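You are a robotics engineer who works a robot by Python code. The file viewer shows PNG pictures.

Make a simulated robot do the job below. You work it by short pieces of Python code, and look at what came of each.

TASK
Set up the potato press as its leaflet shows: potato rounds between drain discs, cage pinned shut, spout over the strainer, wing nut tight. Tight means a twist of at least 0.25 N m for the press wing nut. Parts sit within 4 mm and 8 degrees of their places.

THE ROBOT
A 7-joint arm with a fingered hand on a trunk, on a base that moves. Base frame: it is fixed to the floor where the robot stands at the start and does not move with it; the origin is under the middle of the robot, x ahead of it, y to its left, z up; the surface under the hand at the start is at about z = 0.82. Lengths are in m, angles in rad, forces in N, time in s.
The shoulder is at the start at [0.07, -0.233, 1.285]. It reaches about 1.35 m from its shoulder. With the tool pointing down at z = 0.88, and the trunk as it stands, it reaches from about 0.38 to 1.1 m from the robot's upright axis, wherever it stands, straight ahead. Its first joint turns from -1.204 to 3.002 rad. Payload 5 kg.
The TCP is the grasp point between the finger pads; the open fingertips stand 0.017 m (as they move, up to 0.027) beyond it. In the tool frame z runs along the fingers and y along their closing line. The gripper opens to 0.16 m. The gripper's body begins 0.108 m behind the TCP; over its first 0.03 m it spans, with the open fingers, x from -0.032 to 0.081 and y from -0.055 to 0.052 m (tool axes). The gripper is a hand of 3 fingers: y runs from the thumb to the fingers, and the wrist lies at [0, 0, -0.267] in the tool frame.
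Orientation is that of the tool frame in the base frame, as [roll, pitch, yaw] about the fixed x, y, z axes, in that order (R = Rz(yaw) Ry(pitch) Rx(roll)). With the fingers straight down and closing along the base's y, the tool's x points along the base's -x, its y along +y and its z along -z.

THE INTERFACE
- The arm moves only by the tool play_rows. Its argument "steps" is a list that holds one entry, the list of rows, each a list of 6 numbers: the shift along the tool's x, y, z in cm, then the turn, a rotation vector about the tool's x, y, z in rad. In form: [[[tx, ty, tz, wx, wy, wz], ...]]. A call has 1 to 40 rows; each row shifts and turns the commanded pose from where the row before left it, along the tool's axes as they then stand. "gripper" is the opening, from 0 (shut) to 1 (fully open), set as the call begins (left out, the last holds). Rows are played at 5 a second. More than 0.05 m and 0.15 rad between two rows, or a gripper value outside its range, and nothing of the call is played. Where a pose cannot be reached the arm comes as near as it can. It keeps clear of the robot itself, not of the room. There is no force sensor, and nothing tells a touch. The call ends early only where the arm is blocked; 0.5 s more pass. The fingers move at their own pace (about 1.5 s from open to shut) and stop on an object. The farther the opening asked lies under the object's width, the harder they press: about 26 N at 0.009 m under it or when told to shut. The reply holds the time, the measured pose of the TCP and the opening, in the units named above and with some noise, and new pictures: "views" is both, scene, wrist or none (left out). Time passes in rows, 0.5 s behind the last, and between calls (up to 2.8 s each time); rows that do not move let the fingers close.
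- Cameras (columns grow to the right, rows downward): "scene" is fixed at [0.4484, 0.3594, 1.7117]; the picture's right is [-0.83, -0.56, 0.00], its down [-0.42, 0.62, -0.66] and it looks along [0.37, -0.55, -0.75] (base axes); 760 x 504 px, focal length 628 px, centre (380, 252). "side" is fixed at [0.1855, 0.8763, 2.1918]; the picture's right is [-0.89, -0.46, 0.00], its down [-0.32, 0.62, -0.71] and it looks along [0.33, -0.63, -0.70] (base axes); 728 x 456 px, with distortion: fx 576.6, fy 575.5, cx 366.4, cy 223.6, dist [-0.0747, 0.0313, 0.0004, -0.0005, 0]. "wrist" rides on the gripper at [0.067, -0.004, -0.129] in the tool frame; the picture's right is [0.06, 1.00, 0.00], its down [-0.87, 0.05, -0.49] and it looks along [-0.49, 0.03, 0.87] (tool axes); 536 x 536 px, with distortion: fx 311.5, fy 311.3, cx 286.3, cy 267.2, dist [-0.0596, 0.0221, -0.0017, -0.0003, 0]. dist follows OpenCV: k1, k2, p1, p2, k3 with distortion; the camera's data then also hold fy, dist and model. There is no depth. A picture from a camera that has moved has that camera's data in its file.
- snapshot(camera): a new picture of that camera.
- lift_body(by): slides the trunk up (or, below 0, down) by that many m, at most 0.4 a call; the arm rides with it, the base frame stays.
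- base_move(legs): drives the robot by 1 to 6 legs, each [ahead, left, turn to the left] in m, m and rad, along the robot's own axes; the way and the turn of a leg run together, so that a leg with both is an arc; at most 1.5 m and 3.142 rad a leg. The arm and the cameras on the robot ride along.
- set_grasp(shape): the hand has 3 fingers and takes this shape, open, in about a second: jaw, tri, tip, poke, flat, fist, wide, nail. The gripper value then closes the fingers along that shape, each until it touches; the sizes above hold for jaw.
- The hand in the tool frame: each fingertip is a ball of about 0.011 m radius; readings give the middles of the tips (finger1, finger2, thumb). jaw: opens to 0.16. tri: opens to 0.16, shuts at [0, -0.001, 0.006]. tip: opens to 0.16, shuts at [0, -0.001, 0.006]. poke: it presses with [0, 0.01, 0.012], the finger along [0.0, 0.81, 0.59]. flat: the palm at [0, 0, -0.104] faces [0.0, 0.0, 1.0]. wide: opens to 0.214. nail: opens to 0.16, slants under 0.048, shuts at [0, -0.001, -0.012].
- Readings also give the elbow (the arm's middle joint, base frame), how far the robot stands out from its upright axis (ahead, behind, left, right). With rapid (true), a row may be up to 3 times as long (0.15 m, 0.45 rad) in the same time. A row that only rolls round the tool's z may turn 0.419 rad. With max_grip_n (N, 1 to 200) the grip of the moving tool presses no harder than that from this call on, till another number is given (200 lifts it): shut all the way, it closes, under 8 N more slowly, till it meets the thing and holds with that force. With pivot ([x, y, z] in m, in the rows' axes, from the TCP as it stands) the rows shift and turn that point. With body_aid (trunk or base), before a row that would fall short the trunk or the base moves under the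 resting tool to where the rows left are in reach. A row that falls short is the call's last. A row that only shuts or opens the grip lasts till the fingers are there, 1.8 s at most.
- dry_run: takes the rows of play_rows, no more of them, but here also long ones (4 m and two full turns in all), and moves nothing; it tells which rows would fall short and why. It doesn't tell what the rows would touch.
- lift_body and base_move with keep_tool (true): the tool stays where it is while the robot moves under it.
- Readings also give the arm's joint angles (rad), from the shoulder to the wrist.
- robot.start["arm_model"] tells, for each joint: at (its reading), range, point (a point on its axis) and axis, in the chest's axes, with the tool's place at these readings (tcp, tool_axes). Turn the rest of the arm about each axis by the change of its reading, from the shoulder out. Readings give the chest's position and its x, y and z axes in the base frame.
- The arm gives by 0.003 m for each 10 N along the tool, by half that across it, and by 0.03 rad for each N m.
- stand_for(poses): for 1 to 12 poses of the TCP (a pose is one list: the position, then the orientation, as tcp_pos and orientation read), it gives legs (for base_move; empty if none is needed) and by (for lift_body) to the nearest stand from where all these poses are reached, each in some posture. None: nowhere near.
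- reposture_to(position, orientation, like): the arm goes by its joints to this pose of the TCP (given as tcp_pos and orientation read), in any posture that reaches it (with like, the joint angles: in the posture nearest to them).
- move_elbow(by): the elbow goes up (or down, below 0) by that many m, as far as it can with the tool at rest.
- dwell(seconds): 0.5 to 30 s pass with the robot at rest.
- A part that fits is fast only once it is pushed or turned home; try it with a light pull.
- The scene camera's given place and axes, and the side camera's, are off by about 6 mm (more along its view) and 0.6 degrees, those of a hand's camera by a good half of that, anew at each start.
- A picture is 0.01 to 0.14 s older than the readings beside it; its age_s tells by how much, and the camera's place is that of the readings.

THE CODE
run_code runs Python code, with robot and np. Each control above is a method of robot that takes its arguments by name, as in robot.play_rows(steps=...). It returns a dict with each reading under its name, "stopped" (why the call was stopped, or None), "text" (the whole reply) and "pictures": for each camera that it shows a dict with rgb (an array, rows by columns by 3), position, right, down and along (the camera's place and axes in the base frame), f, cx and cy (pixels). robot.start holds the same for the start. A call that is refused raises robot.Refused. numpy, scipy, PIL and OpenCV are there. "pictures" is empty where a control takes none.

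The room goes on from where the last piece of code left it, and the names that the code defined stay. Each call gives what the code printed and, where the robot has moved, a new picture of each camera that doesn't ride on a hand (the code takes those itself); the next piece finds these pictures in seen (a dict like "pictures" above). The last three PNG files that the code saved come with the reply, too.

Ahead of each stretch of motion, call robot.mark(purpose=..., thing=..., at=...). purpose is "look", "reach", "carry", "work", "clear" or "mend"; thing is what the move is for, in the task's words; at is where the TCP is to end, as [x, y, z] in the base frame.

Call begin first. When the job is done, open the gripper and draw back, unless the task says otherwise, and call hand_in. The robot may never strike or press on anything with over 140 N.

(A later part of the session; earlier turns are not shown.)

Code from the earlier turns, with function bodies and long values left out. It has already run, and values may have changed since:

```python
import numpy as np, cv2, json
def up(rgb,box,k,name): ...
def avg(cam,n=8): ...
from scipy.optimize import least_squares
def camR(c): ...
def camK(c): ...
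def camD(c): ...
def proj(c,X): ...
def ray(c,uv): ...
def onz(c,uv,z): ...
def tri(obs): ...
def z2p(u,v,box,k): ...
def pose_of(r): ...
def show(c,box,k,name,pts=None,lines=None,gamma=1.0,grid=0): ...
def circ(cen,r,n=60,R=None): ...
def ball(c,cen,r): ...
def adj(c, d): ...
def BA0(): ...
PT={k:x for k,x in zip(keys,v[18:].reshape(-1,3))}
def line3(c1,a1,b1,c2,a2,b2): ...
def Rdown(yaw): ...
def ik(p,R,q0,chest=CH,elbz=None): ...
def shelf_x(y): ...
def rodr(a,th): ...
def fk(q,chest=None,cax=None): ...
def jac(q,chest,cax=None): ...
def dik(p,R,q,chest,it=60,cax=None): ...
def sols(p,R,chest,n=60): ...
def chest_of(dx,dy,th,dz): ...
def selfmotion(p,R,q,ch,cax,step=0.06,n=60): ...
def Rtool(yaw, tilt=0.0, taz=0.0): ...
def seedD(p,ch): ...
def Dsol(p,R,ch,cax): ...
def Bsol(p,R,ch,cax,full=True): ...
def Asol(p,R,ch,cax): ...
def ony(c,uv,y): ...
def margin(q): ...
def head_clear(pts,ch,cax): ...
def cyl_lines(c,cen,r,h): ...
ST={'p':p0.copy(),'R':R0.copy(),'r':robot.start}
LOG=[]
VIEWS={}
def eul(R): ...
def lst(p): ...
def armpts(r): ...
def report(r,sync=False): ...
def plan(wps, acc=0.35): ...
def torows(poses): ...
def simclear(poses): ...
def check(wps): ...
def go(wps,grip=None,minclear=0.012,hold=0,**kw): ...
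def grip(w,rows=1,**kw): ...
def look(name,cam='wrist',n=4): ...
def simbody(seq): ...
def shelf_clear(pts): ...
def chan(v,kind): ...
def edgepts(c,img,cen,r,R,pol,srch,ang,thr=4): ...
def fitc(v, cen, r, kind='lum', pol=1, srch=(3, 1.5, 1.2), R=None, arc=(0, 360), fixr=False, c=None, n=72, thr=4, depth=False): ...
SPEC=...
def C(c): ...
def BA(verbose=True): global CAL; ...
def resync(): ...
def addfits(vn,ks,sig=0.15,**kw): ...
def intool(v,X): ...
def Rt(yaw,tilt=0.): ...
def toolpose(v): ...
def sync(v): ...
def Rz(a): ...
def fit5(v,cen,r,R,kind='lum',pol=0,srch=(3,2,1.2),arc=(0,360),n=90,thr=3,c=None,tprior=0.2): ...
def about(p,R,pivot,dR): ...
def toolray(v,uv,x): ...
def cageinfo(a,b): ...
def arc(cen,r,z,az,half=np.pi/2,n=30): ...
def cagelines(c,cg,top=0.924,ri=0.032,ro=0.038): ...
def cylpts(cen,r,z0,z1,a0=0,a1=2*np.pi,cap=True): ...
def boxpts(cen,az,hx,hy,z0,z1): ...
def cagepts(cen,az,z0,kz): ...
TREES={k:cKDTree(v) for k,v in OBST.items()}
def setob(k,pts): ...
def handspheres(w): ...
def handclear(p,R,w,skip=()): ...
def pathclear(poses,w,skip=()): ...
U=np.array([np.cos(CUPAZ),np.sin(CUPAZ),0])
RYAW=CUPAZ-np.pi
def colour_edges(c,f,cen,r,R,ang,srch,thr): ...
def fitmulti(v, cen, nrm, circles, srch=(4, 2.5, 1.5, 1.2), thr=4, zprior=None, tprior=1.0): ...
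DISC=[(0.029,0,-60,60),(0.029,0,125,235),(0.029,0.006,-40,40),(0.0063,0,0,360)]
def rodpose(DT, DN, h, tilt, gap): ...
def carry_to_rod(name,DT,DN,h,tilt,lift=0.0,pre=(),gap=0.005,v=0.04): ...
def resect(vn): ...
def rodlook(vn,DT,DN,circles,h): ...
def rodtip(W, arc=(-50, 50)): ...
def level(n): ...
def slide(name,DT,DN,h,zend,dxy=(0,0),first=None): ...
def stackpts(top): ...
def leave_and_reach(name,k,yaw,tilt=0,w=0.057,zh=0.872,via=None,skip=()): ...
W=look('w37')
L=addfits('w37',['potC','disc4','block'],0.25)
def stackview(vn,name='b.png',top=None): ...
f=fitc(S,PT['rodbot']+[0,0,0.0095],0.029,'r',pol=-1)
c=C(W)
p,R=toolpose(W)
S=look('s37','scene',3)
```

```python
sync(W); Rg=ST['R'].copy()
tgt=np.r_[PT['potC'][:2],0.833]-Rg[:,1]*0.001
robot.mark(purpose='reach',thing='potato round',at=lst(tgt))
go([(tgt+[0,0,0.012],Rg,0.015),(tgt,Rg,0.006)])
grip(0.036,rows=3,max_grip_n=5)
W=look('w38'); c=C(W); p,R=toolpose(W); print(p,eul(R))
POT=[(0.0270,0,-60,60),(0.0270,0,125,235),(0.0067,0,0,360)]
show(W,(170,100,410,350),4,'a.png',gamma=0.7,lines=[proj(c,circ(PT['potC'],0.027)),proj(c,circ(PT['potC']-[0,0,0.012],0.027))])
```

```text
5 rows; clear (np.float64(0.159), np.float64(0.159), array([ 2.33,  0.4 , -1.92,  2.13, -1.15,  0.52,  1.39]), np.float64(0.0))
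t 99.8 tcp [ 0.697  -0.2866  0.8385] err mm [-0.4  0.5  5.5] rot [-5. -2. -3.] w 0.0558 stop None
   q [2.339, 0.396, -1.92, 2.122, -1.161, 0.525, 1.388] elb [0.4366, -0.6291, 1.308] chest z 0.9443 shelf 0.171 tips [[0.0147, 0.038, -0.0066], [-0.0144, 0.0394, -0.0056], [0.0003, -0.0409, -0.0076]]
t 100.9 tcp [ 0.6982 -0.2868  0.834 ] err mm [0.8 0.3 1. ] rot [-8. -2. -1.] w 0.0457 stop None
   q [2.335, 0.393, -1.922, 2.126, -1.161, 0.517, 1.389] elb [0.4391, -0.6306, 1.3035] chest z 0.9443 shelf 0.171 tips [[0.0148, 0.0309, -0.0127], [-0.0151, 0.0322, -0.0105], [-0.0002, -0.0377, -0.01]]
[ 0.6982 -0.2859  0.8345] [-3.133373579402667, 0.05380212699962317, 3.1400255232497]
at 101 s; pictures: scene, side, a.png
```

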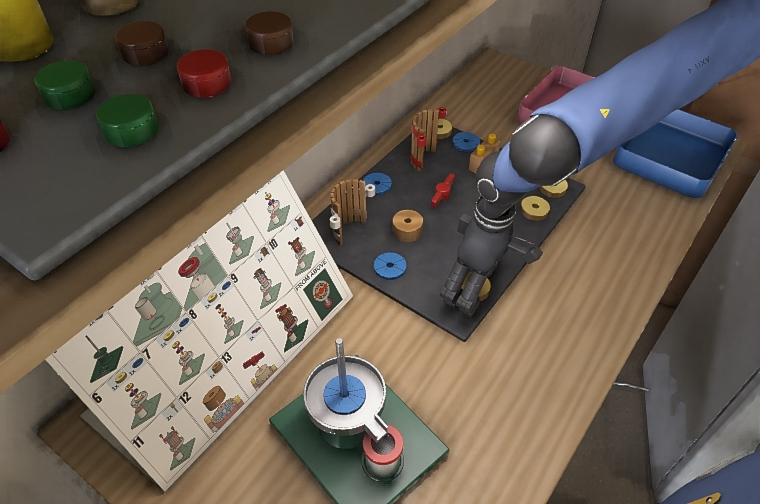

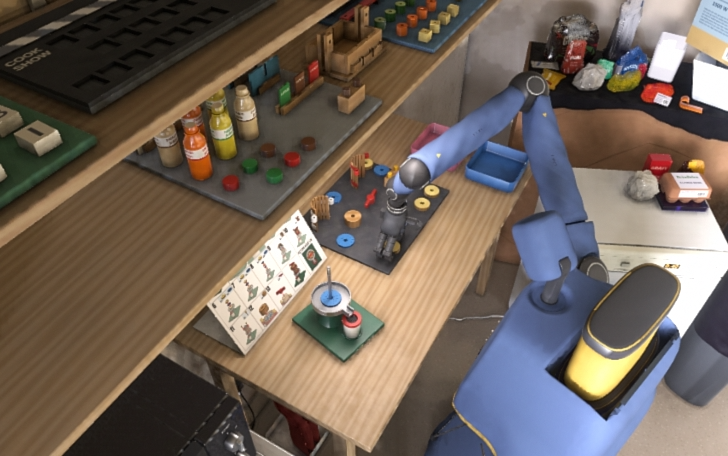

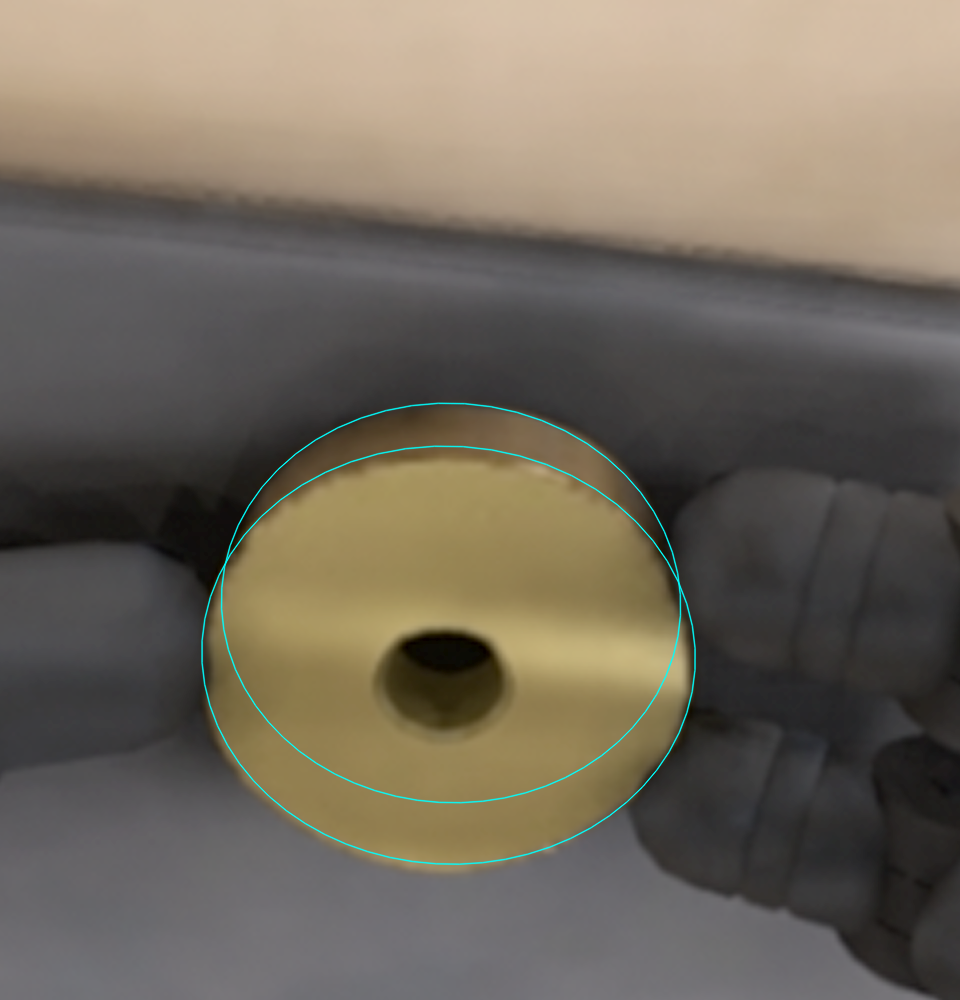

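```python
POT=[(0.0263,0,-50,50),(0.0266,0,150,235),(0.027,0.012,-40,40),(0.0076,0,100,260)]
f=fitmulti(W,PT['potC'],[0,0,1],POT,zprior=2,tprior=20); print(f['cen'],f['nrm'],f['rms'],f['n'],f['tot'])
DT0=intool(W,f['cen']); DN0=toolpose(W)[1].T@f['nrm']; print(DT0,DN0)
def lift_check(name,vn,DT0,DN0,circles,dz=0.028,tol=0.004):
    p=ST['p'].copy(); robot.mark(purpose='carry',thing=name,at=lst(PT['rodtop']+[0,0,0.005]))
    go([(p+[0,0,dz],ST['R'],0.008)])
    W=look(vn,n=2); p,R=toolpose(W); f=fitmulti(W,p+R@DT0,R@DN0,circles,zprior=0.7,tprior=20)
    DT=intool(W,f['cen']); DN=R.T@f['nrm']; print('in tool',DT,DN,f['rms'],f['n'],f['tot'],'w',ST['r']['width'])
    show(W,(170,100,410,350),3,'c.png',gamma=0.7,lines=f['L'])
    ok=np.linalg.norm(DT-DT0)<tol and f['n']>0.5*f['tot'] and f['tot']>35
    return ok,DT,DN
setob('potC',None)
ok,DT,DN=lift_check('potato round','w39',DT0,DN0,POT)
print(ok)
if ok:
    carry_to_rod('potato round',DT,DN,0.012,8)
    W,f,hb=rodlook('w40',DT,DN,POT,0.012); tip=rodtip(W)
```

```text
[ 0.6975 -0.2856  0.8461] [-0.0438  0.0415  0.9982] 0.32 39 57
[-0.      0.0002 -0.0116] [-0.0099  0.0333 -0.9994]
4 rows; clear (np.float64(0.16), np.float64(0.16), array([ 2.36,  0.41, -1.91,  2.11, -1.17,  0.57,  1.37]), np.float64(0.0))
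t 102.2 tcp [ 0.6978 -0.2872  0.8591] err mm [ 0.4 -0.1 -1.9] rot [-1. -5. -2.] w 0.0451 stop None
   q [2.36, 0.405, -1.902, 2.108, -1.18, 0.559, 1.372] elb [0.4274, -0.6318, 1.3118] chest z 0.9442 shelf 0.162 tips [[0.0148, 0.0309, -0.0127], [-0.0151, 0.0322, -0.0105], [0.0005, -0.0373, -0.0102]]
in tool [ 0.0004  0.0002 -0.013 ] [-0.0204  0.0673 -0.9975] 0.31 45 57 w 0.0451
True
hand (0.0905, 'tray', 6)
17 rows; clear (np.float64(0.03), np.float64(0.022), array([ 2.56, -0.07, -1.66,  1.61, -1.23,  0.82,  1.77]), np.float64(0.0))
t 105.8 tcp [0.734  0.0363 1.052 ] err mm [ 0.5 -0.3 -3.4] rot [-0. -3.  0.] w 0.0447 stop None
   q [2.553, -0.072, -1.662, 1.623, -1.232, 0.813, 1.772] elb [0.4481, -0.3572, 1.4062] chest z 0.9436 shelf 0.034 tips [[0.0148, 0.0309, -0.0127], [-0.0151, 0.0322, -0.0105], [-0.0002, -0.0372, -0.012]]
tool [0.736  0.0361 1.0532] [ 2.5 -0.5 -2.1]
part [0.7345 0.0362 1.0653] [-0.1133  0.0569  0.9919] 0.3 38 48 in tool [-0.0002  0.0005 -0.0122] was [ 0.0004  0.0002 -0.013 ] 
underside - rod tip mm [ 3.2 -0.7  2.2]
strainer off [ 2.2 -0.1  0. ] 48
tip off mm [1.5 0.2 0. ] 11 0.05
at 106 s; pictures: scene, side, c.png, a.png, b.png
```

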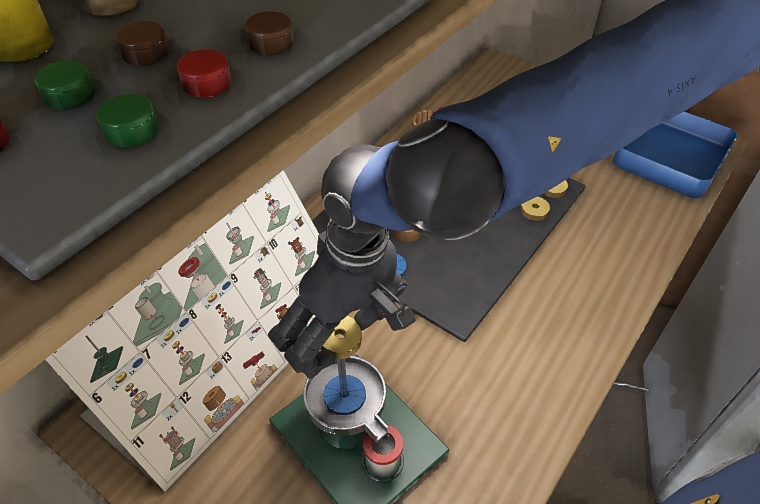

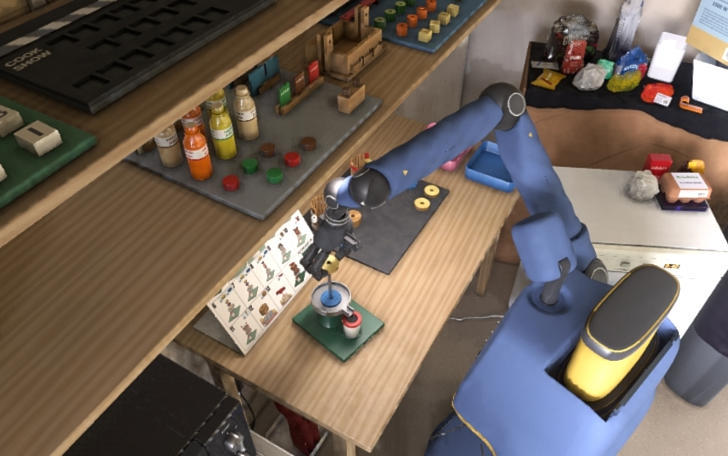

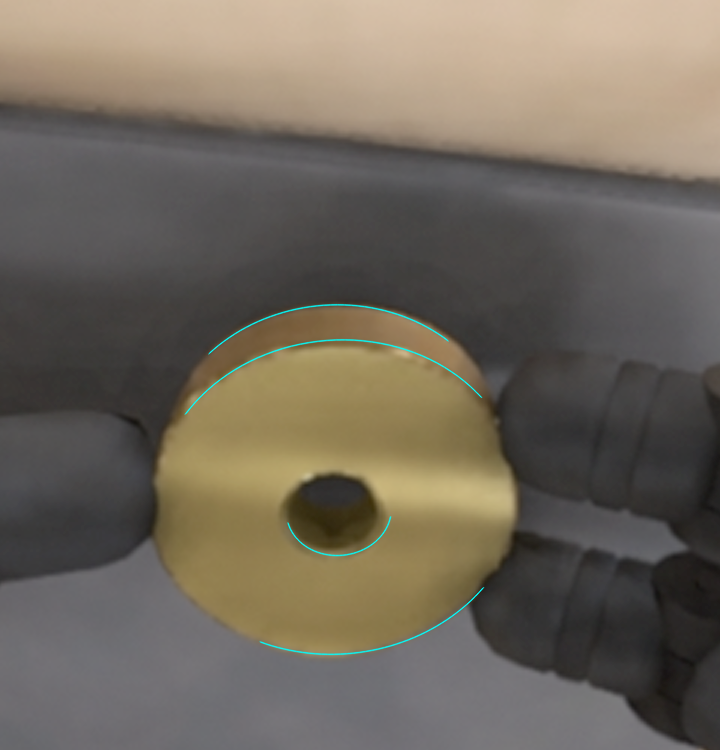

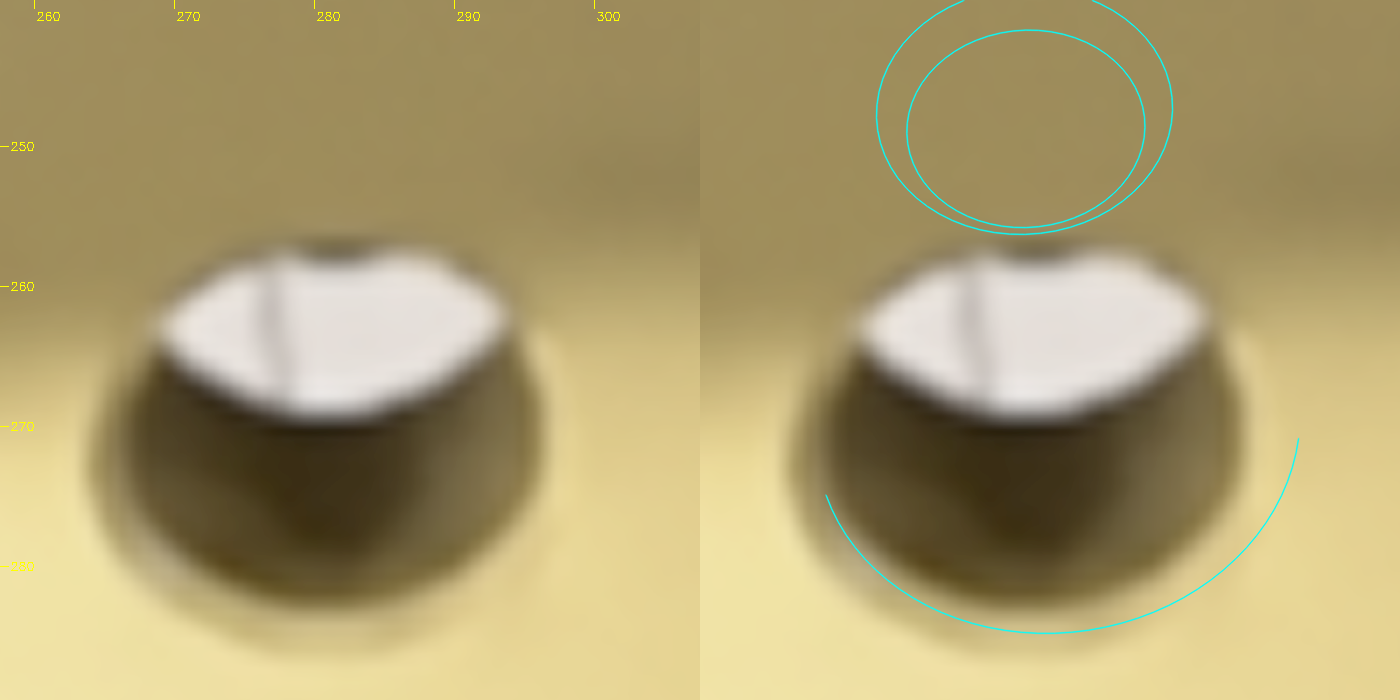

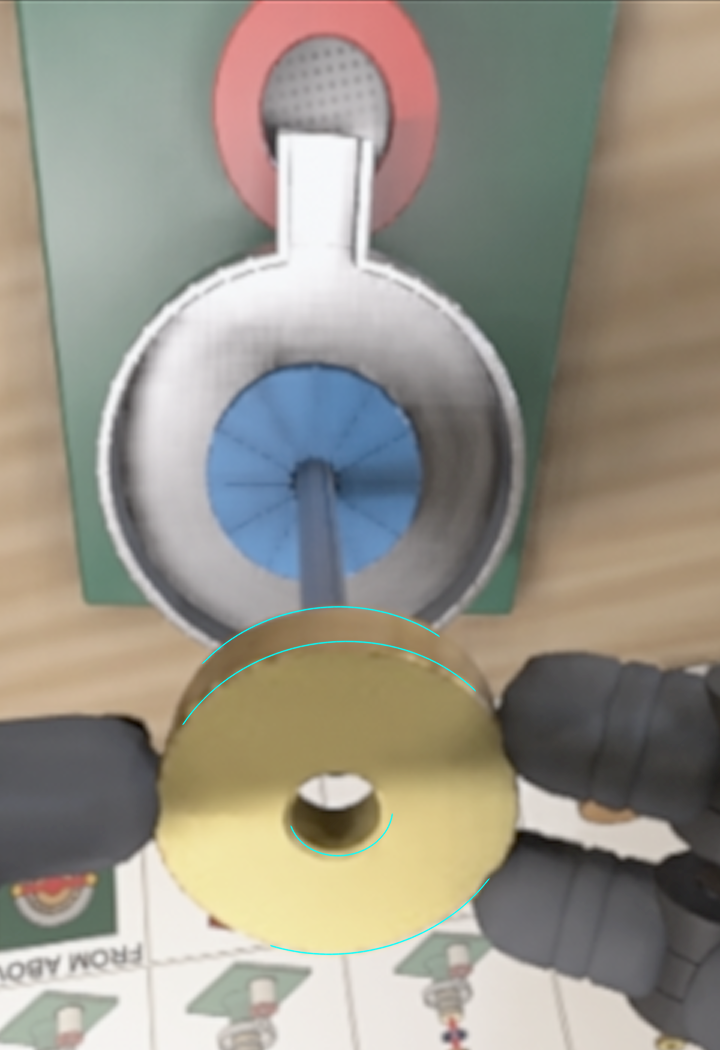

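```python
def fitrad(v,cen,nrm,circles,free,srch=(3,2,1.5,1.2),thr=4):
    out=[]
    c=C(v); f=v['f32']; x=c['position']-cen; x-=nrm*(x@nrm); x/=np.linalg.norm(x); R=np.c_[x,np.cross(nrm,x),nrm]
    for r,h,a0,a1 in circles:
        ang=np.radians(np.arange(a0,a1,10)); E,N,ok=colour_edges(c,f,cen-R[:,2]*h,r,R,ang,2.5,thr)
        P=proj(c,cen+np.c_[r*np.cos(ang),r*np.sin(ang),-h+0*ang]@R.T); print(r,h,a0,a1,np.where(ok,((E-P)*N).sum(1),np.nan).round(1))
POT=[(0.0260,0,-50,50),(0.0262,0,160,235),(0.027,0.012,-40,40),(0.0065,0.001,100,260),(0.0065,0.011,130,230),(0.0068,0.0005,-40,40)]
for vn in ['w38','w39','w40']:
    V=VIEWS[vn]; p,R=toolpose(V); f=fitmulti(V,p+R@DT,R@DN,POT,zprior=0.5,tprior=10); print(vn,intool(V,f['cen']),R.T@f['nrm'],f['rms'],f['n'],f['tot'])
    fitrad(V,f['cen'],f['nrm'],POT,None)
hb=f['cen']-f['nrm']*0.012; print(hb,tip,((tip-hb)*1000).round(1))
c=C(W); u,v=proj(c,f['cen'])[0].round().astype(int)
show(W,(u-75,v-75,u+75,v+60),7,'a.png',gamma=0.7,lines=f['L']+[proj(c,circ(tip-[0,0,0.001],0.005))])
```

```text
w38 [ 0.0003 -0.0006 -0.0136] [-0.0411  0.0383 -0.9984] 0.21 59 68
0.026 0 -50 50 [-2.2 -2.3  0.5 -2.4  0.   0.   0.  -0.6 -0.8 -2.2]
0.0262 0 160 235 [ 0.6  0.1 -0.5  0.2  0.2 -0.2  0.4 -0.5]
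0.027 0.012 -40 40 [ nan -2.1 -1.5 -0.6 -0.1  0.2  0.2  0.7]
0.0065 0.001 100 260 [-0.3 -0.2  0.  -0.1  0.   0.1 -0.1 -0.2 -0.3 -0.1 -0.2 -0.1 -0.2 -0.1 -0.1 -0.3]
0.0065 0.011 130 230 [nan nan 2.4 nan 2.4 2.  1.6 1.6 1.3 0.8]
0.0068 0.0005 -40 40 [-0.2 -0.1  0.1  0.3  0.2  0.  -0.2 -0.5]
w39 [ 0.0007 -0.0005 -0.015 ] [-0.0396  0.0734 -0.9965] 0.26 57 70
0.026 0 -50 50 [-0.5  nan -2.   0.8  0.3  0.3 -1.9 -0.7 -0.3 -2.2]
0.0262 0 160 235 [ 0.9 -0.1  0.   0.2 -0.2  0.1 -0.4 -0.2]
0.027 0.012 -40 40 [-1.9 -1.4 -1.  -0.2 -0.   0.3  0.3  0.9]
0.0065 0.001 100 260 [-0.5 -0.4 -0.3  0.   0.  -0.1  0.  -0.1  0.   0.   0.1  nan  nan -0.  -0.1  nan]
0.0065 0.011 130 230 [2.4 nan 2.4 2.3 2.4 2.  1.9 1.2 0.4 0.7]
0.0068 0.0005 -40 40 [-0.8 -0.   0.2 -0.2 -0.2 -0.3 -0.2 -0.3]
w40 [ 0.0006  0.     -0.0151] [-0.0645  0.096  -0.9933] 0.22 58 66
0.026 0 -50 50 [-2.1 -0.2  0.2  0.3 -1.4  0.7 -0.3 -2.3  nan -2.1]
0.0262 0 160 235 [ 0.3  0.1 -0.3  0.   nan  nan -0.2  0.3]
0.027 0.012 -40 40 [-1.8 -0.9 -0.5 -0.2  0.   0.4  0.2  0.9]
0.0065 0.001 100 260 [ nan -0.3 -0.1  0.   0.  -0.  -0.2 -0.1 -0.1 -0.  -0.  -0.   0.1  0.  -0.1  0. ]
0.0065 0.011 130 230 [2.2 2.3 2.1 1.8 1.5 1.4 1.2 1.2 0.9 0.6]
0.0068 0.0005 -40 40 [-0.3 -0.5 -0.3  0.5  0.3 -0.5 -0.8 -0.8]
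[0.7339 0.0353 1.0562] [0.7341 0.0364 1.0513] [ 0.2  1.2 -4.9]
at 106 s; pictures: a.png
```

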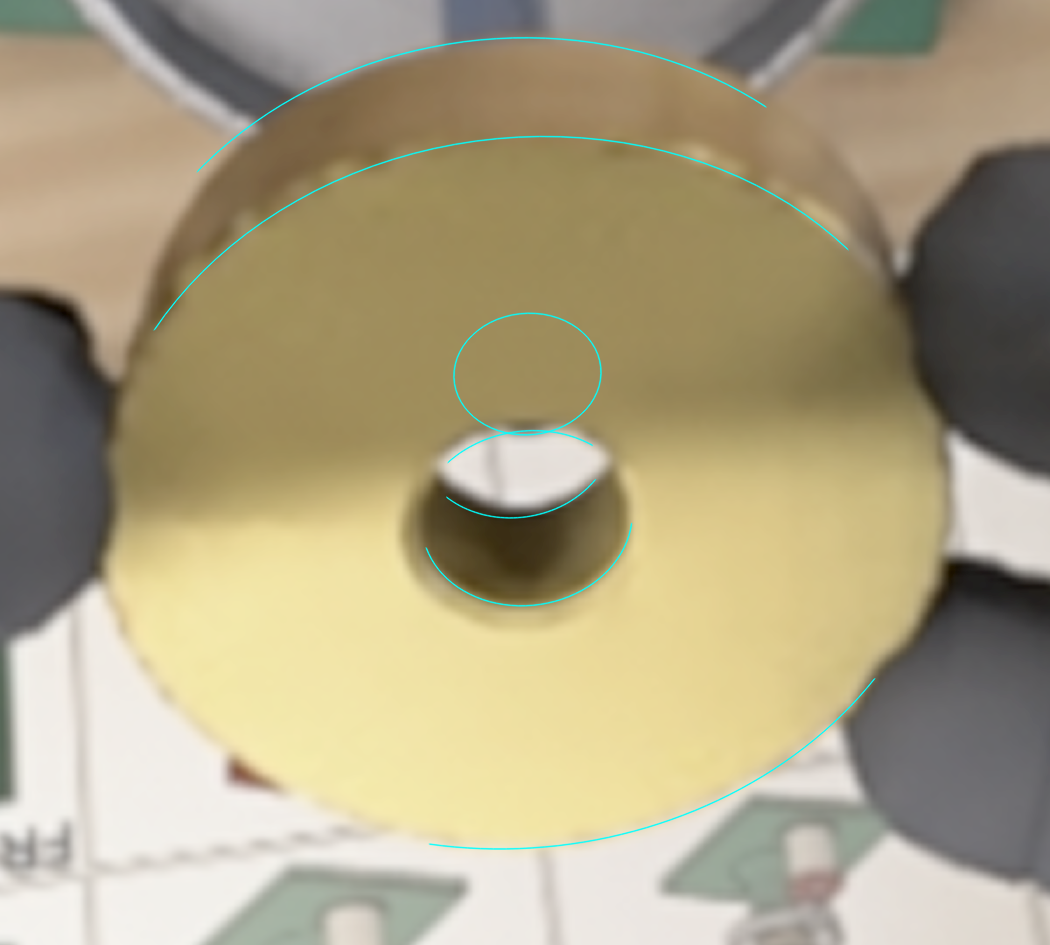

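```python
def calib(vns,cens,circles,thr=4,srch=(3,2.5,2,1.5),fixz=True):
    circles=[list(x) for x in circles]; cens=[np.array(x,float) for x in cens]
    for sr in srch:
        D=[]
        for i,vn in enumerate(vns):
            v=VIEWS[vn]; c=C(v); x=c['position']-cens[i]; x[2]=0; x/=np.linalg.norm(x); R=np.c_[x,np.cross([0,0,1],x),[0,0,1]]
            for j,(r,h,a0,a1) in enumerate(circles):
                ang=np.radians(np.arange(a0,a1,5)); E,N,ok=colour_edges(c,v['f32'],cens[i]-R[:,2]*h,r,R,ang,sr,thr)
                D.append((i,j,c,(np.c_[np.cos(ang),np.sin(ang),0*ang]@R.T)[ok],E[ok],N[ok]))
        nv=len(vns)
        def res(x):
            o=[]
            for i,j,c,d,E,N in D:
                o.append(((proj(c,cens[i]+np.r_[x[2*i:2*i+2]*1e-3,-circles[j][1]]+d*(circles[j][0]+x[2*nv+j]*1e-3))-E)*N).sum(1))
            return np.concatenate(o+[x*0.3])
        s=least_squares(res,np.zeros(2*nv+len(circles)),loss='cauchy',f_scale=0.4)
        for i in range(nv): cens[i][:2]+=s.x[2*i:2*i+2]*1e-3
        for j in range(len(circles)): circles[j][0]+=s.x[2*nv+j]*1e-3
    print(np.median(np.abs(s.fun)),cens); return [tuple([round(x[0],5)]+x[1:]) for x in circles],cens
POT0=[(0.0255,0,-45,45),(0.0266,0,150,235),(0.027,0.0115,-45,45),(0.0066,0.001,100,260),(0.0066,0.011,135,225),(0.0073,0.0,-40,40)]
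cc,ce=calib(['w37','w38'],[PT['potC'],PT['potC']],POT0); print(cc)
for vn,x in zip(['w37','w38'],ce): fitrad(VIEWS[vn],x,np.array([0,0,1.]),cc,None)
for vn in ['w38','w39','w40']:
    V=VIEWS[vn]; p,R=toolpose(V); f=fitmulti(V,p+R@np.array([0,0,-0.012]),R@np.array([-0.04,0.02,-1]),cc,zprior=0.5,tprior=10); print(vn,intool(V,f['cen']),R.T@f['nrm'],f['rms'],f['n'],f['tot'])
fitrad(V,f['cen'],f['nrm'],cc,None)
hb=f['cen']-f['nrm']*0.012; print(hb,tip,((tip-hb)*1000).round(1))
show(W,(u-75,v-75,u+75,v+60),7,'a.png',gamma=0.7,lines=f['L']+[proj(c,circ(tip-[0,0,0.001],0.005))])
```

```text
0.21566493404070985 [array([ 0.6979, -0.2858,  0.8461]), array([ 0.6983, -0.2865,  0.8461])]
[(np.float64(0.02647), 0, -45, 45), (np.float64(0.02652), 0, 150, 235), (np.float64(0.02747), 0.0115, -45, 45), (np.float64(0.00679), 0.001, 100, 260), (np.float64(0.00571), 0.011, 135, 225), (np.float64(0.00701), 0.0, -40, 40)]
0.02647 0 -45 45 [-1.8 -2.1 -1.9 -1.2 -0.6 -0.4 -0.5 -0.1  0.3]
0.02652 0 150 235 [ 0.1  0.2  0.1 -0.1  0.6  1.1  1.   1.3  1.3]
0.02747 0.0115 -45 45 [-0.3 -0.7 -0.7 -0.1  0.6  1.2  0.8 -1.4  0.6]
0.00679 0.001 100 260 [-0.3 -0.1 -0.2  0.   0.2  0.4  0.3  0.2  0.3  0.6  0.7 -1.5 -1.4 -1.4 -1.4 -1.6]
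0.00571 0.011 135 225 [-0.7 -0.6 -0.4 -0.2 -0.1  0.   0.   0.1  0.2]
0.00701 0.0 -40 40 [0.3 0.1 0.1 0.2 0.4 0.2 0.2 0.1]
0.02647 0 -45 45 [ nan  nan  nan  nan  0.   0.3  0.1 -0.2  0. ]
0.02652 0 150 235 [-0.3 -0.5 -0.5 -1.2 -0.9  0.1 -0.8  0.5  0.5]
0.02747 0.0115 -45 45 [-1.9 -2.4 -2.2 -1.7 -0.9 -0.4  0.  -0.1  0.5]
0.00679 0.001 100 260 [ nan  0.1  0.  -0.1 -0.1  0.  -0.1 -0.2 -0.3 -0.1  0.   0.1  0.   0.1  0.2  0. ]
0.00571 0.011 135 225 [ 0.   0.1  0.3  0.2  0.4 -0.1  0.1  0.  -0.1]
0.00701 0.0 -40 40 [-0.7 -0.6 -0.3 -0.2  0.   0.  -0.2 -0.3]
w38 [-0.0007 -0.0006 -0.0116] [-0.0435  0.004  -0.999 ] 0.28 62 75
w39 [-0.0003 -0.0005 -0.013 ] [-0.0437  0.0396 -0.9983] 0.24 61 77
w40 [-0.0006 -0.0001 -0.0125] [-0.0421  0.0638 -0.9971] 0.19 62 75
0.02647 0 -45 45 [-0.1  1.8 -1.4  0.9 -0.9  2.3  1.9 -1.   0.4]
0.02652 0 150 235 [ nan  0.   0.  -0.1  0.1  0.4 -1.3  0.3 -0.1]
0.02747 0.0115 -45 45 [-2.1 -1.5 -1.2 -0.5 -0.6  0.2  0.1 -1.7  0.6]
0.00679 0.001 100 260 [ nan -0.2 -0.2 -0.1 -0.  -0.1 -0.2 -0.3 -0.3 -0.1 -0.   0.   0.1  0.1  0.   0.1]
0.00571 0.011 135 225 [ 0.4  0.4  0.4  0.2  0.2  0.   0.1  0.  -0.3]
0.00701 0.0 -40 40 [-0.2 -0.3 -0.2  0.8  0.8  0.1 -0.3 -0.2]
[0.7359 0.0353 1.0537] [0.7341 0.0364 1.0513] [-1.7  1.2 -2.5]
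at 106 s; pictures: a.png
```

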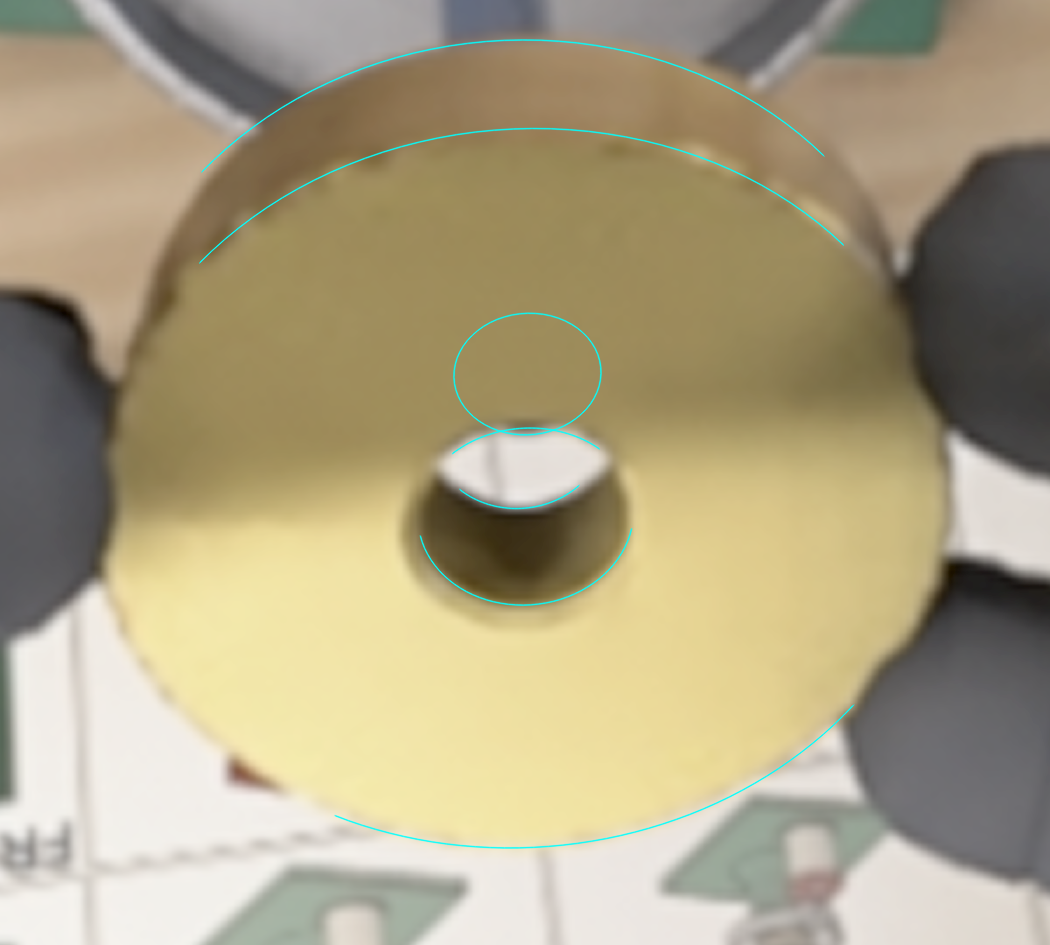

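```python
POT=[(0.0264,0,-45,45),(0.0265,0,150,235),(0.0273,0.0115,-45,45),(0.0067,0.001,100,260),(0.0064,0.012,135,225),(0.0070,0.0,-40,40)]
POTIN=[POT[0],POT[1],POT[2],POT[3]]
DT=intool(W,f['cen']); DN=toolpose(W)[1].T@f['nrm']
def thread(name,vn,DT,DN,circles,d,depth=0.009):
    p=ST['p'].copy(); R=ST['R'].copy(); d=np.array(d)
    robot.mark(purpose='carry',thing=name,at=lst(np.r_[(p+d)[:2],0.955]))
    go([(p+[d[0],d[1],d[2]*0.3],R,0.002,0.0003),(p+d+[0,0,-depth],R,0.004)])
    W=look(vn,n=2); p,R=toolpose(W); f=fitmulti(W,p+R@DT,R@DN,circles,zprior=0.7,tprior=20); c=C(W)
    D2=intool(W,f['cen']); N2=R.T@f['nrm']; print('in tool',D2,N2,f['n'],f['tot'],'cmd err',((p-ST['p'])*1000).round(1),'cen',f['cen'])
    u,v=proj(c,f['cen'])[0].round().astype(int); show(W,(u-75,v-75,u+75,v+60),5,'c.png',gamma=0.7,lines=f['L'])
    return np.linalg.norm(D2-DT)<0.002 and np.linalg.norm(N2-DN)<0.07 and (p-ST['p'])[2]<0.003,W,f
ok,W,f=thread('potato round','w41',DT,DN,POTIN,[-0.0015,0.001,-0.0025]); print(ok)
```

```text
4 rows; clear (np.float64(0.033), np.float64(0.024), array([ 2.54, -0.07, -1.66,  1.64, -1.22,  0.8 ,  1.79]), np.float64(0.0))
t 107.1 tcp [0.7311 0.0375 1.0427] err mm [-0.9 -0.1 -1.2] rot [ 1. -2.  0.] w 0.0447 stop None
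   q [2.539, -0.072, -1.655, 1.642, -1.227, 0.792, 1.791] elb [0.4554, -0.3616, 1.4014] chest z 0.9436 shelf 0.041 tips [[0.0148, 0.0309, -0.0127], [-0.0151, 0.0322, -0.0105], [-0.0002, -0.0372, -0.012]]
in tool [-0.0002 -0.0001 -0.0133] [-0.0505  0.0628 -0.9967] 50 62 cmd err [ 1.8 -0.4 -1.4] cen [0.7319 0.0367 1.0556]
True
at 107 s; pictures: scene, side, c.png
```

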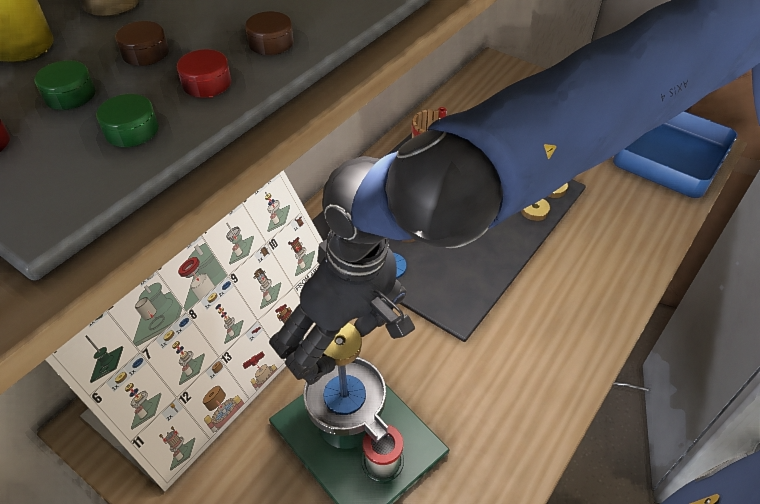

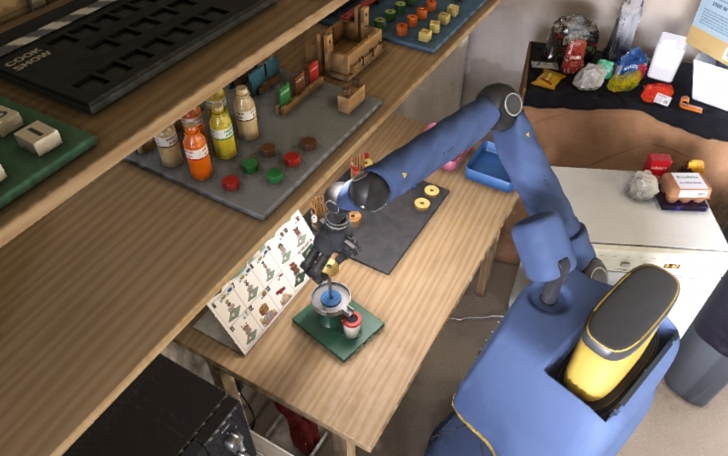

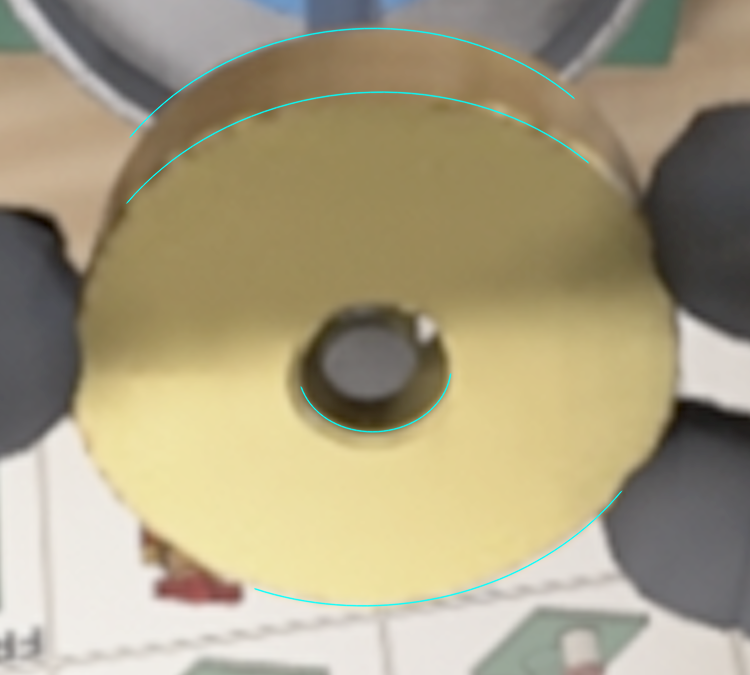

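```python
def tool_on_x(vn,uv,x):
    V=VIEWS[vn]; c=C(V); p,R=toolpose(V); d=np.array(ray(c,uv)).reshape(-1)[-3:]; o=(c['position']-p)@R; d=d@R
    return o+d*(x-o[0])/d[0]
for uv,x in [((442,228),0.026),((132,246),0.012),((19,294),0.014),((541,278),0.027),((421,293),-0.004)]:
    print(tool_on_x('w37',uv,x))
Wv=VIEWS['w41']; show(Wv,(0,100,536,450),2.4,'a.png',gamma=0.6,grid=50)
show(VIEWS['w37'],(0,100,536,450),2.4,'b.png',gamma=0.6,grid=50)
print([ (i,LOG[i][0]['width'],LOG[i][0]['fingertips']) for i in range(len(LOG)-22,len(LOG))])
```

```text
[ 0.026   0.0617 -0.0175]
[ 0.012  -0.0597 -0.0211]
[ 0.014  -0.0755 -0.0593]
[ 0.027   0.0741 -0.0559]
[-0.004   0.0611 -0.0188]
[(23, 0.1221, [[0.0155, 0.0713, 0.0069], [-0.0149, 0.0717, 0.0052], [-0.0008, -0.0729, 0.0051]]), (24, 0.0667, [[0.0147, 0.0417, 0.0052], [-0.0143, 0.0416, 0.0054], [-0.0001, -0.0473, 0.0051]]), (25, 0.0491, [[0.0153, 0.0317, 0.0069], [-0.015, 0.0332, 0.0059], [-0.0004, -0.0366, 0.0039]]), (26, 0.0252, [[0.015, 0.0223, 0.0063], [-0.0146, 0.0215, 0.0059], [0.0004, -0.0258, 0.0043]]), (27, 0.1598, [[0.015, 0.082, 0.0102], [-0.0151, 0.086, 0.0088], [0.0002, -0.0875, 0.0062]]), (28, 0.0616, [[0.0156, 0.041, -0.0008], [-0.0152, 0.0406, -0.0011], [-0.0006, -0.0422, -0.0017]]), (29, 0.0618, [[0.016, 0.0415, -0.0011], [-0.0152, 0.0406, -0.0011], [-0.0004, -0.0428, -0.002]]), (30, 0.027, [[0.0145, 0.0211, -0.0123], [-0.0149, 0.0206, -0.0119], [0.0007, -0.0278, -0.0123]]), (31, 0.0528, [[0.0151, 0.0371, -0.0074], [-0.0149, 0.0365, -0.0066], [-0.0001, -0.0389, -0.0074]]), (32, 0.0543, [[0.0151, 0.0371, -0.0074], [-0.0151, 0.0377, -0.0066], [-0.0004, -0.0392, -0.0088]]), (33, 0.0494, [[0.0152, 0.0338, -0.0111], [-0.0148, 0.0334, -0.0115], [0.0005, -0.0368, -0.0114]]), (34, 0.0493, [[0.0152, 0.0338, -0.0111], [-0.0148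, 0.0334, -0.0115], [0.0002, -0.0359, -0.0125]]), (35, 0.0493, [[0.0152, 0.0338, -0.0111], [-0.0148, 0.0334, -0.0115], [0.0002, -0.0359, -0.0125]]), (36, 0.0493, [[0.0152, 0.0338, -0.0111], [-0.0148, 0.0334, -0.0115], [0.0002, -0.0359, -0.0125]]), (37, 0.0493, [[0.0156, 0.0356, -0.0102], [-0.0146, 0.0352, -0.0112], [-0.0004, -0.0347, -0.0121]]), (38, 0.072, [[0.0147, 0.0464, 0.0058], [-0.0146, 0.0476, 0.0066], [-0.0006, -0.0482, 0.0049]]), (39, 0.0564, [[0.0152, 0.0394, -0.0053], [-0.0144, 0.0394, -0.0056], [-0.0002, -0.0398, -0.0059]]), (40, 0.0558, [[0.0147, 0.038, -0.0066], [-0.0144, 0.0394, -0.0056], [0.0003, -0.0409, -0.0076]]), (41, 0.0457, [[0.0148, 0.0309, -0.0127], [-0.0151, 0.0322, -0.0105], [-0.0002, -0.0377, -0.01]]), (42, 0.0451, [[0.0148, 0.0309, -0.0127], [-0.0151, 0.0322, -0.0105], [0.0005, -0.0373, -0.0102]]), (43, 0.0447, [[0.0148, 0.0309, -0.0127], [-0.0151, 0.0322, -0.0105], [-0.0002, -0.0372, -0.012]]), (44, 0.0447, [[0.0148, 0.0309, -0.0127], [-0.0151, 0.0322, -0.0105], [-0.0002, -0.0372, -0.012]])]
at 107 s; pictures: a.png, b.png
```

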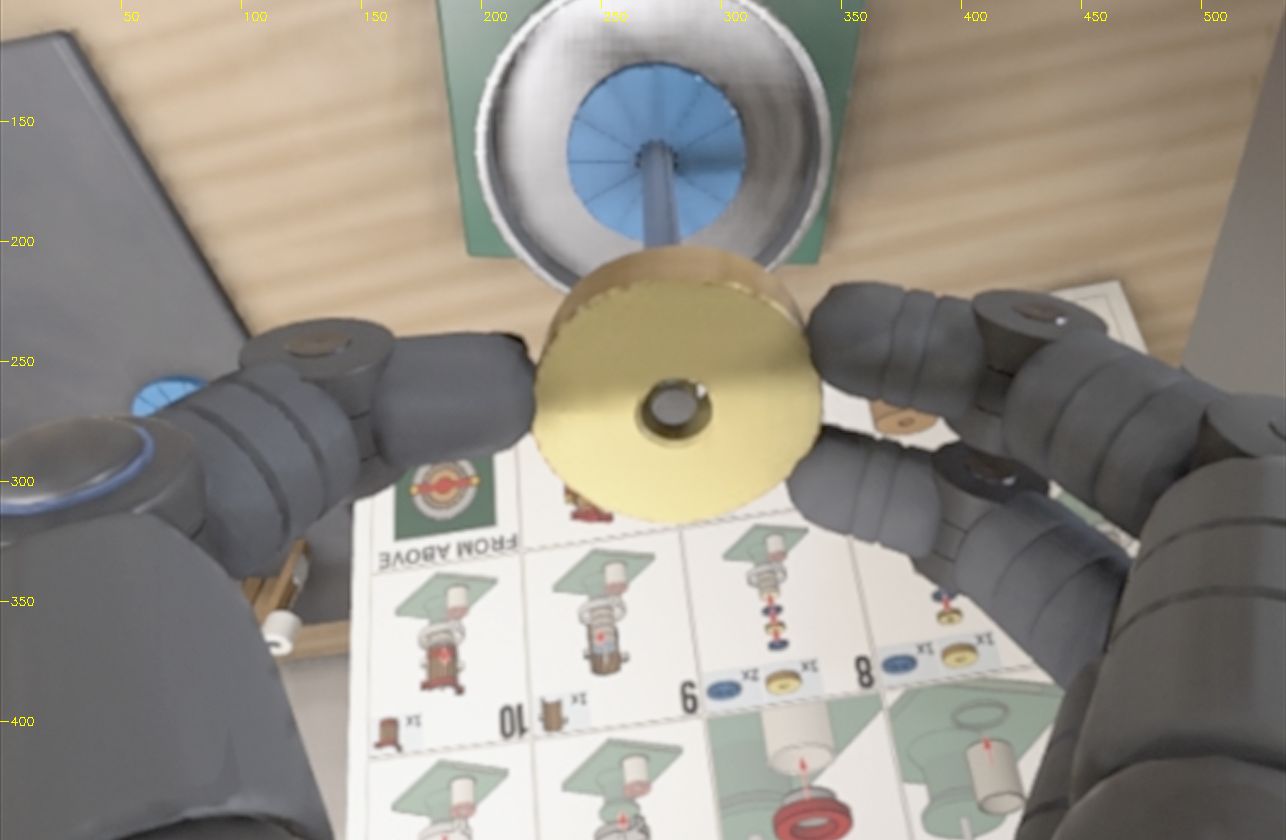

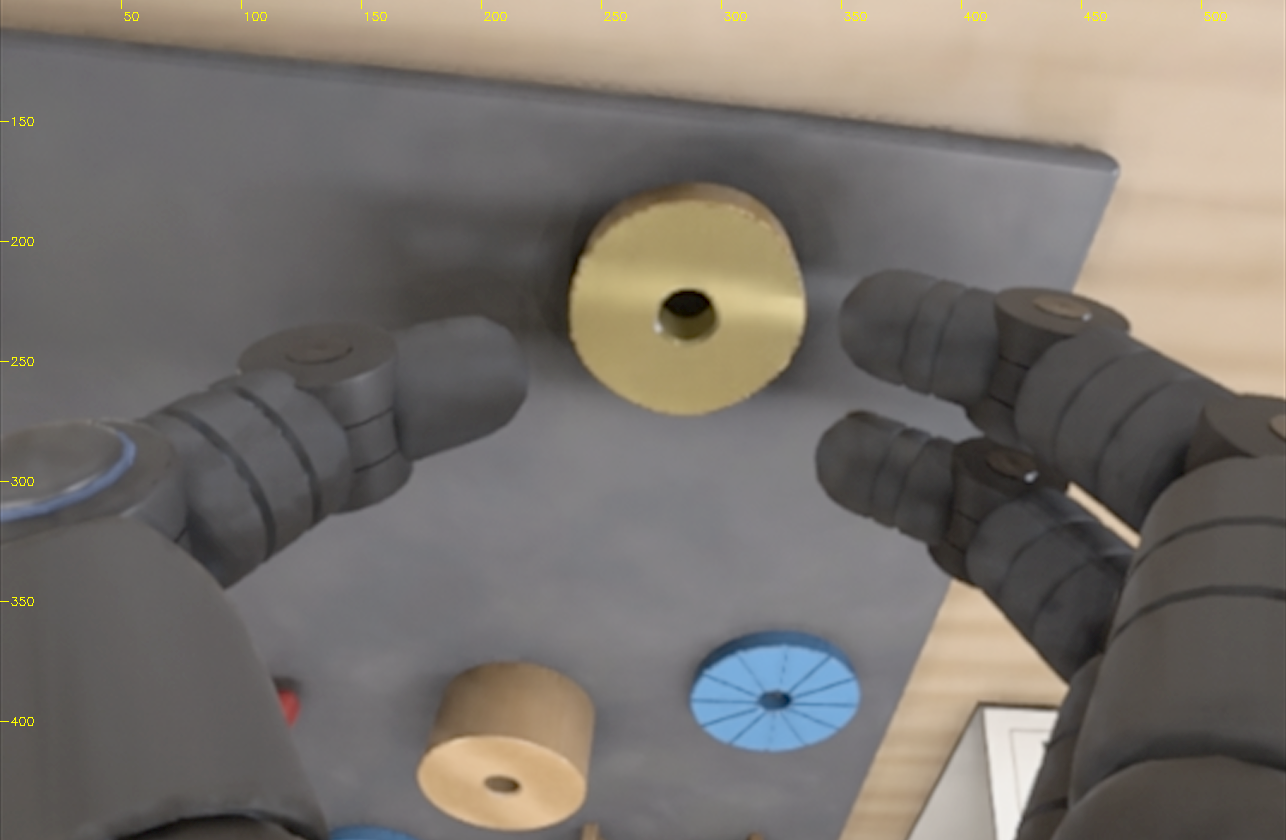

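```python
_hs_jaw=handspheres; SHAPE='nail'
def handspheres(w):
    if SHAPE!='nail': return _hs_jaw(w)
    yt=w/2+0.011; zt=np.interp(w,[0.048,0.0535,0.057,0.062,0.072],[-0.012,-0.007,-0.0055,-0.001,0.006]); S_=[]
    def chain(P,r):
        for (a,b),rr in zip(zip(P[:-1],P[1:]),r):
            for t in np.linspace(0,1,7): S_.append(np.r_[np.array(a)*(1-t)+np.array(b)*t,rr])
    for x in (0.015,-0.015): chain([(x,yt,zt),(x,0.062,-0.0175),(x,0.074,-0.056),(x,0.04,-0.105)],[0.011,0.0125,0.013])
    chain([(0,-yt-0.001,zt),(0,-0.060,-0.021),(0,-0.0755,-0.059),(0,-0.04,-0.108)],[0.0115,0.013,0.015])
    for y in np.linspace(-0.025,0.025,5): S_.append([0,y,-0.134,0.031])
    S_+=[[0.068,-0.004,-0.133,0.017],[0.045,-0.004,-0.14,0.009],[0,0,-0.17,0.036],[0,0,-0.21,0.032],[-0.04,-0.01,-0.165,0.016]]
    return np.array(S_)
print(list(TREES))
gone=[]
for k in ['disc4','potB','disc1','potA','disc2','potD','disc3']:
    out=[]
    for yaw in np.arange(-1.6,1.7,0.2):
        R=Rt(yaw,3); m=min([handclear(np.r_[PT[k][:2],z]-R[:,1]*0.001,R,0.057,gone+[k]) for z in [0.836,0.85,0.87,0.9]],key=lambda x:x[0])
        out.append(f'{yaw:.1f}:{m[0]*1000:.0f}{m[1]}')
    print(k,' '.join(out)); gone.append(k)
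```

```text
['disc1', 'disc2', 'disc3', 'disc4', 'potA', 'potB', 'potD', 'block', 'wcage', 'rcage', 'holder', 'pin1', 'pin2', 'nut', 'wall', 'leaflet', 'rod', 'tray', 'cup', 'spout', 'stack']
disc4 -1.6:7wcage -1.4:12wcage -1.2:8wcage -1.0:13wcage -0.8:13leaflet -0.6:14leaflet -0.4:14leaflet -0.2:4block -0.0:-6block 0.2:-11block 0.4:-10block 0.6:-2block 0.8:9block 1.0:22block 1.2:28wcage 1.4:18wcage 1.6:8wcage
potB -1.6:35potA -1.4:40potA -1.2:32potA -1.0:24potA -0.8:14potA -0.6:4potA -0.4:-4potA -0.2:-9potA -0.0:-10potA 0.2:-8potA 0.4:-2potA 0.6:7potA 0.8:17potA 1.0:26disc1 1.2:32disc1 1.4:39potA 1.6:30potA
disc1 -1.6:-12holder -1.4:-12holder -1.2:-11holder -1.0:-12holder -0.8:-12holder -0.6:-11holder -0.4:-1holder -0.2:11holder -0.0:22holder 0.2:30holder 0.4:24holder 0.6:14potA 0.8:3potA 1.0:-5potA 1.2:-11holder 1.4:-12holder 1.6:-11holder
potA -1.6:54holder -1.4:53holder -1.2:56holder -1.0:61holder -0.8:69holder -0.6:79holder -0.4:90holder -0.2:102holder -0.0:9000None 0.2:9000None 0.4:104holder 0.6:90holder 0.8:76holder 1.0:63holder 1.2:54holder 1.4:50holder 1.6:50holder
disc2 -1.6:-12holder -1.4:-10potD -1.2:-12rcage -1.0:-12rcage -0.8:-12rcage -0.6:-12rcage -0.4:-12rcage -0.2:-5rcage -0.0:5rcage 0.2:2holder 0.4:-9holder 0.6:-11holder 0.8:-11holder 1.0:-12pin1 1.2:-12holder 1.4:-12holder 1.6:-12holder
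potD -1.6:6wall -1.4:5wall -1.2:7wall -1.0:12wall -0.8:20wall -0.6:13rcage -0.4:-0rcage -0.2:-12rcage -0.0:-12rcage 0.2:-12rcage 0.4:-12rcage 0.6:-12rcage 0.8:-12rcage 1.0:-8rcage 1.2:2rcage 1.4:2wall 1.6:1wall
disc3 -1.6:-1wall -1.4:-2wall -1.2:1wall -1.0:6wall -0.8:-5rcage -0.6:-10rcage -0.4:-2rcage -0.2:-0rcage -0.0:6wcage 0.2:-2wcage 0.4:1wcage 0.6:-1wcage 0.8:2wcage 1.0:6wall 1.2:-1wall 1.4:-5wall 1.6:-6wall
at 107 s; pictures: none, as the robot has not moved
```

```python
slide('potato round',DT,DN,0.012,0.955,dxy=(0.001,0.0))
W=look('w42',n=2); p,R=toolpose(W); f=fitmulti(W,p+R@DT,R@DN,POTIN,zprior=0.7,tprior=20); print(p,intool(W,f['cen']),f['cen'])
robot.mark(purpose='clear',thing='potato round',at=lst(ST['p']))
grip(0.066,max_grip_n=20)
W=look('w43',n=2); show(W,(170,100,410,350),3,'a.png',gamma=0.7,lines=[proj(C(W),circ(np.r_[PT['rodbot'][:2],0.932],0.0265))])
stackview('s43',top=0.932);
```

```text
9 rows; clear (np.float64(0.04), np.float64(0.03), array([ 2.41, -0.08, -1.67,  1.7 , -1.17,  0.74,  1.86]), np.float64(0.0))
t 109.2 tcp [0.7311 0.0376 0.9541] err mm [-1.3 -0.2 -0.9] rot [-1. -5.  3.] w 0.0447 stop None
   q [2.407, -0.077, -1.665, 1.712, -1.18, 0.733, 1.861] elb [0.5109, -0.3807, 1.3545] chest z 0.9438 shelf 0.085 tips [[0.0148, 0.0309, -0.0127], [-0.0151, 0.0322, -0.0105], [-0.0002, -0.0372, -0.012]]
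[0.731  0.0372 0.9559] [-0.0004  0.0009 -0.0124] [0.7309 0.0374 0.9683]
t 110.8 tcp [0.731  0.0375 0.9545] err mm [-1.4 -0.3 -0.5] rot [-1. -6.  3.] w 0.0657 stop None
   q [2.409, -0.075, -1.665, 1.712, -1.18, 0.731, 1.861] elb [0.5109, -0.3807, 1.3545] chest z 0.9438 shelf 0.086 tips [[0.0148, 0.0439, 0.0018], [-0.0151, 0.0442, 0.0011], [0.0001, -0.044, 0.0006]]
at 111 s; pictures: scene, side, a.png, b.png
```

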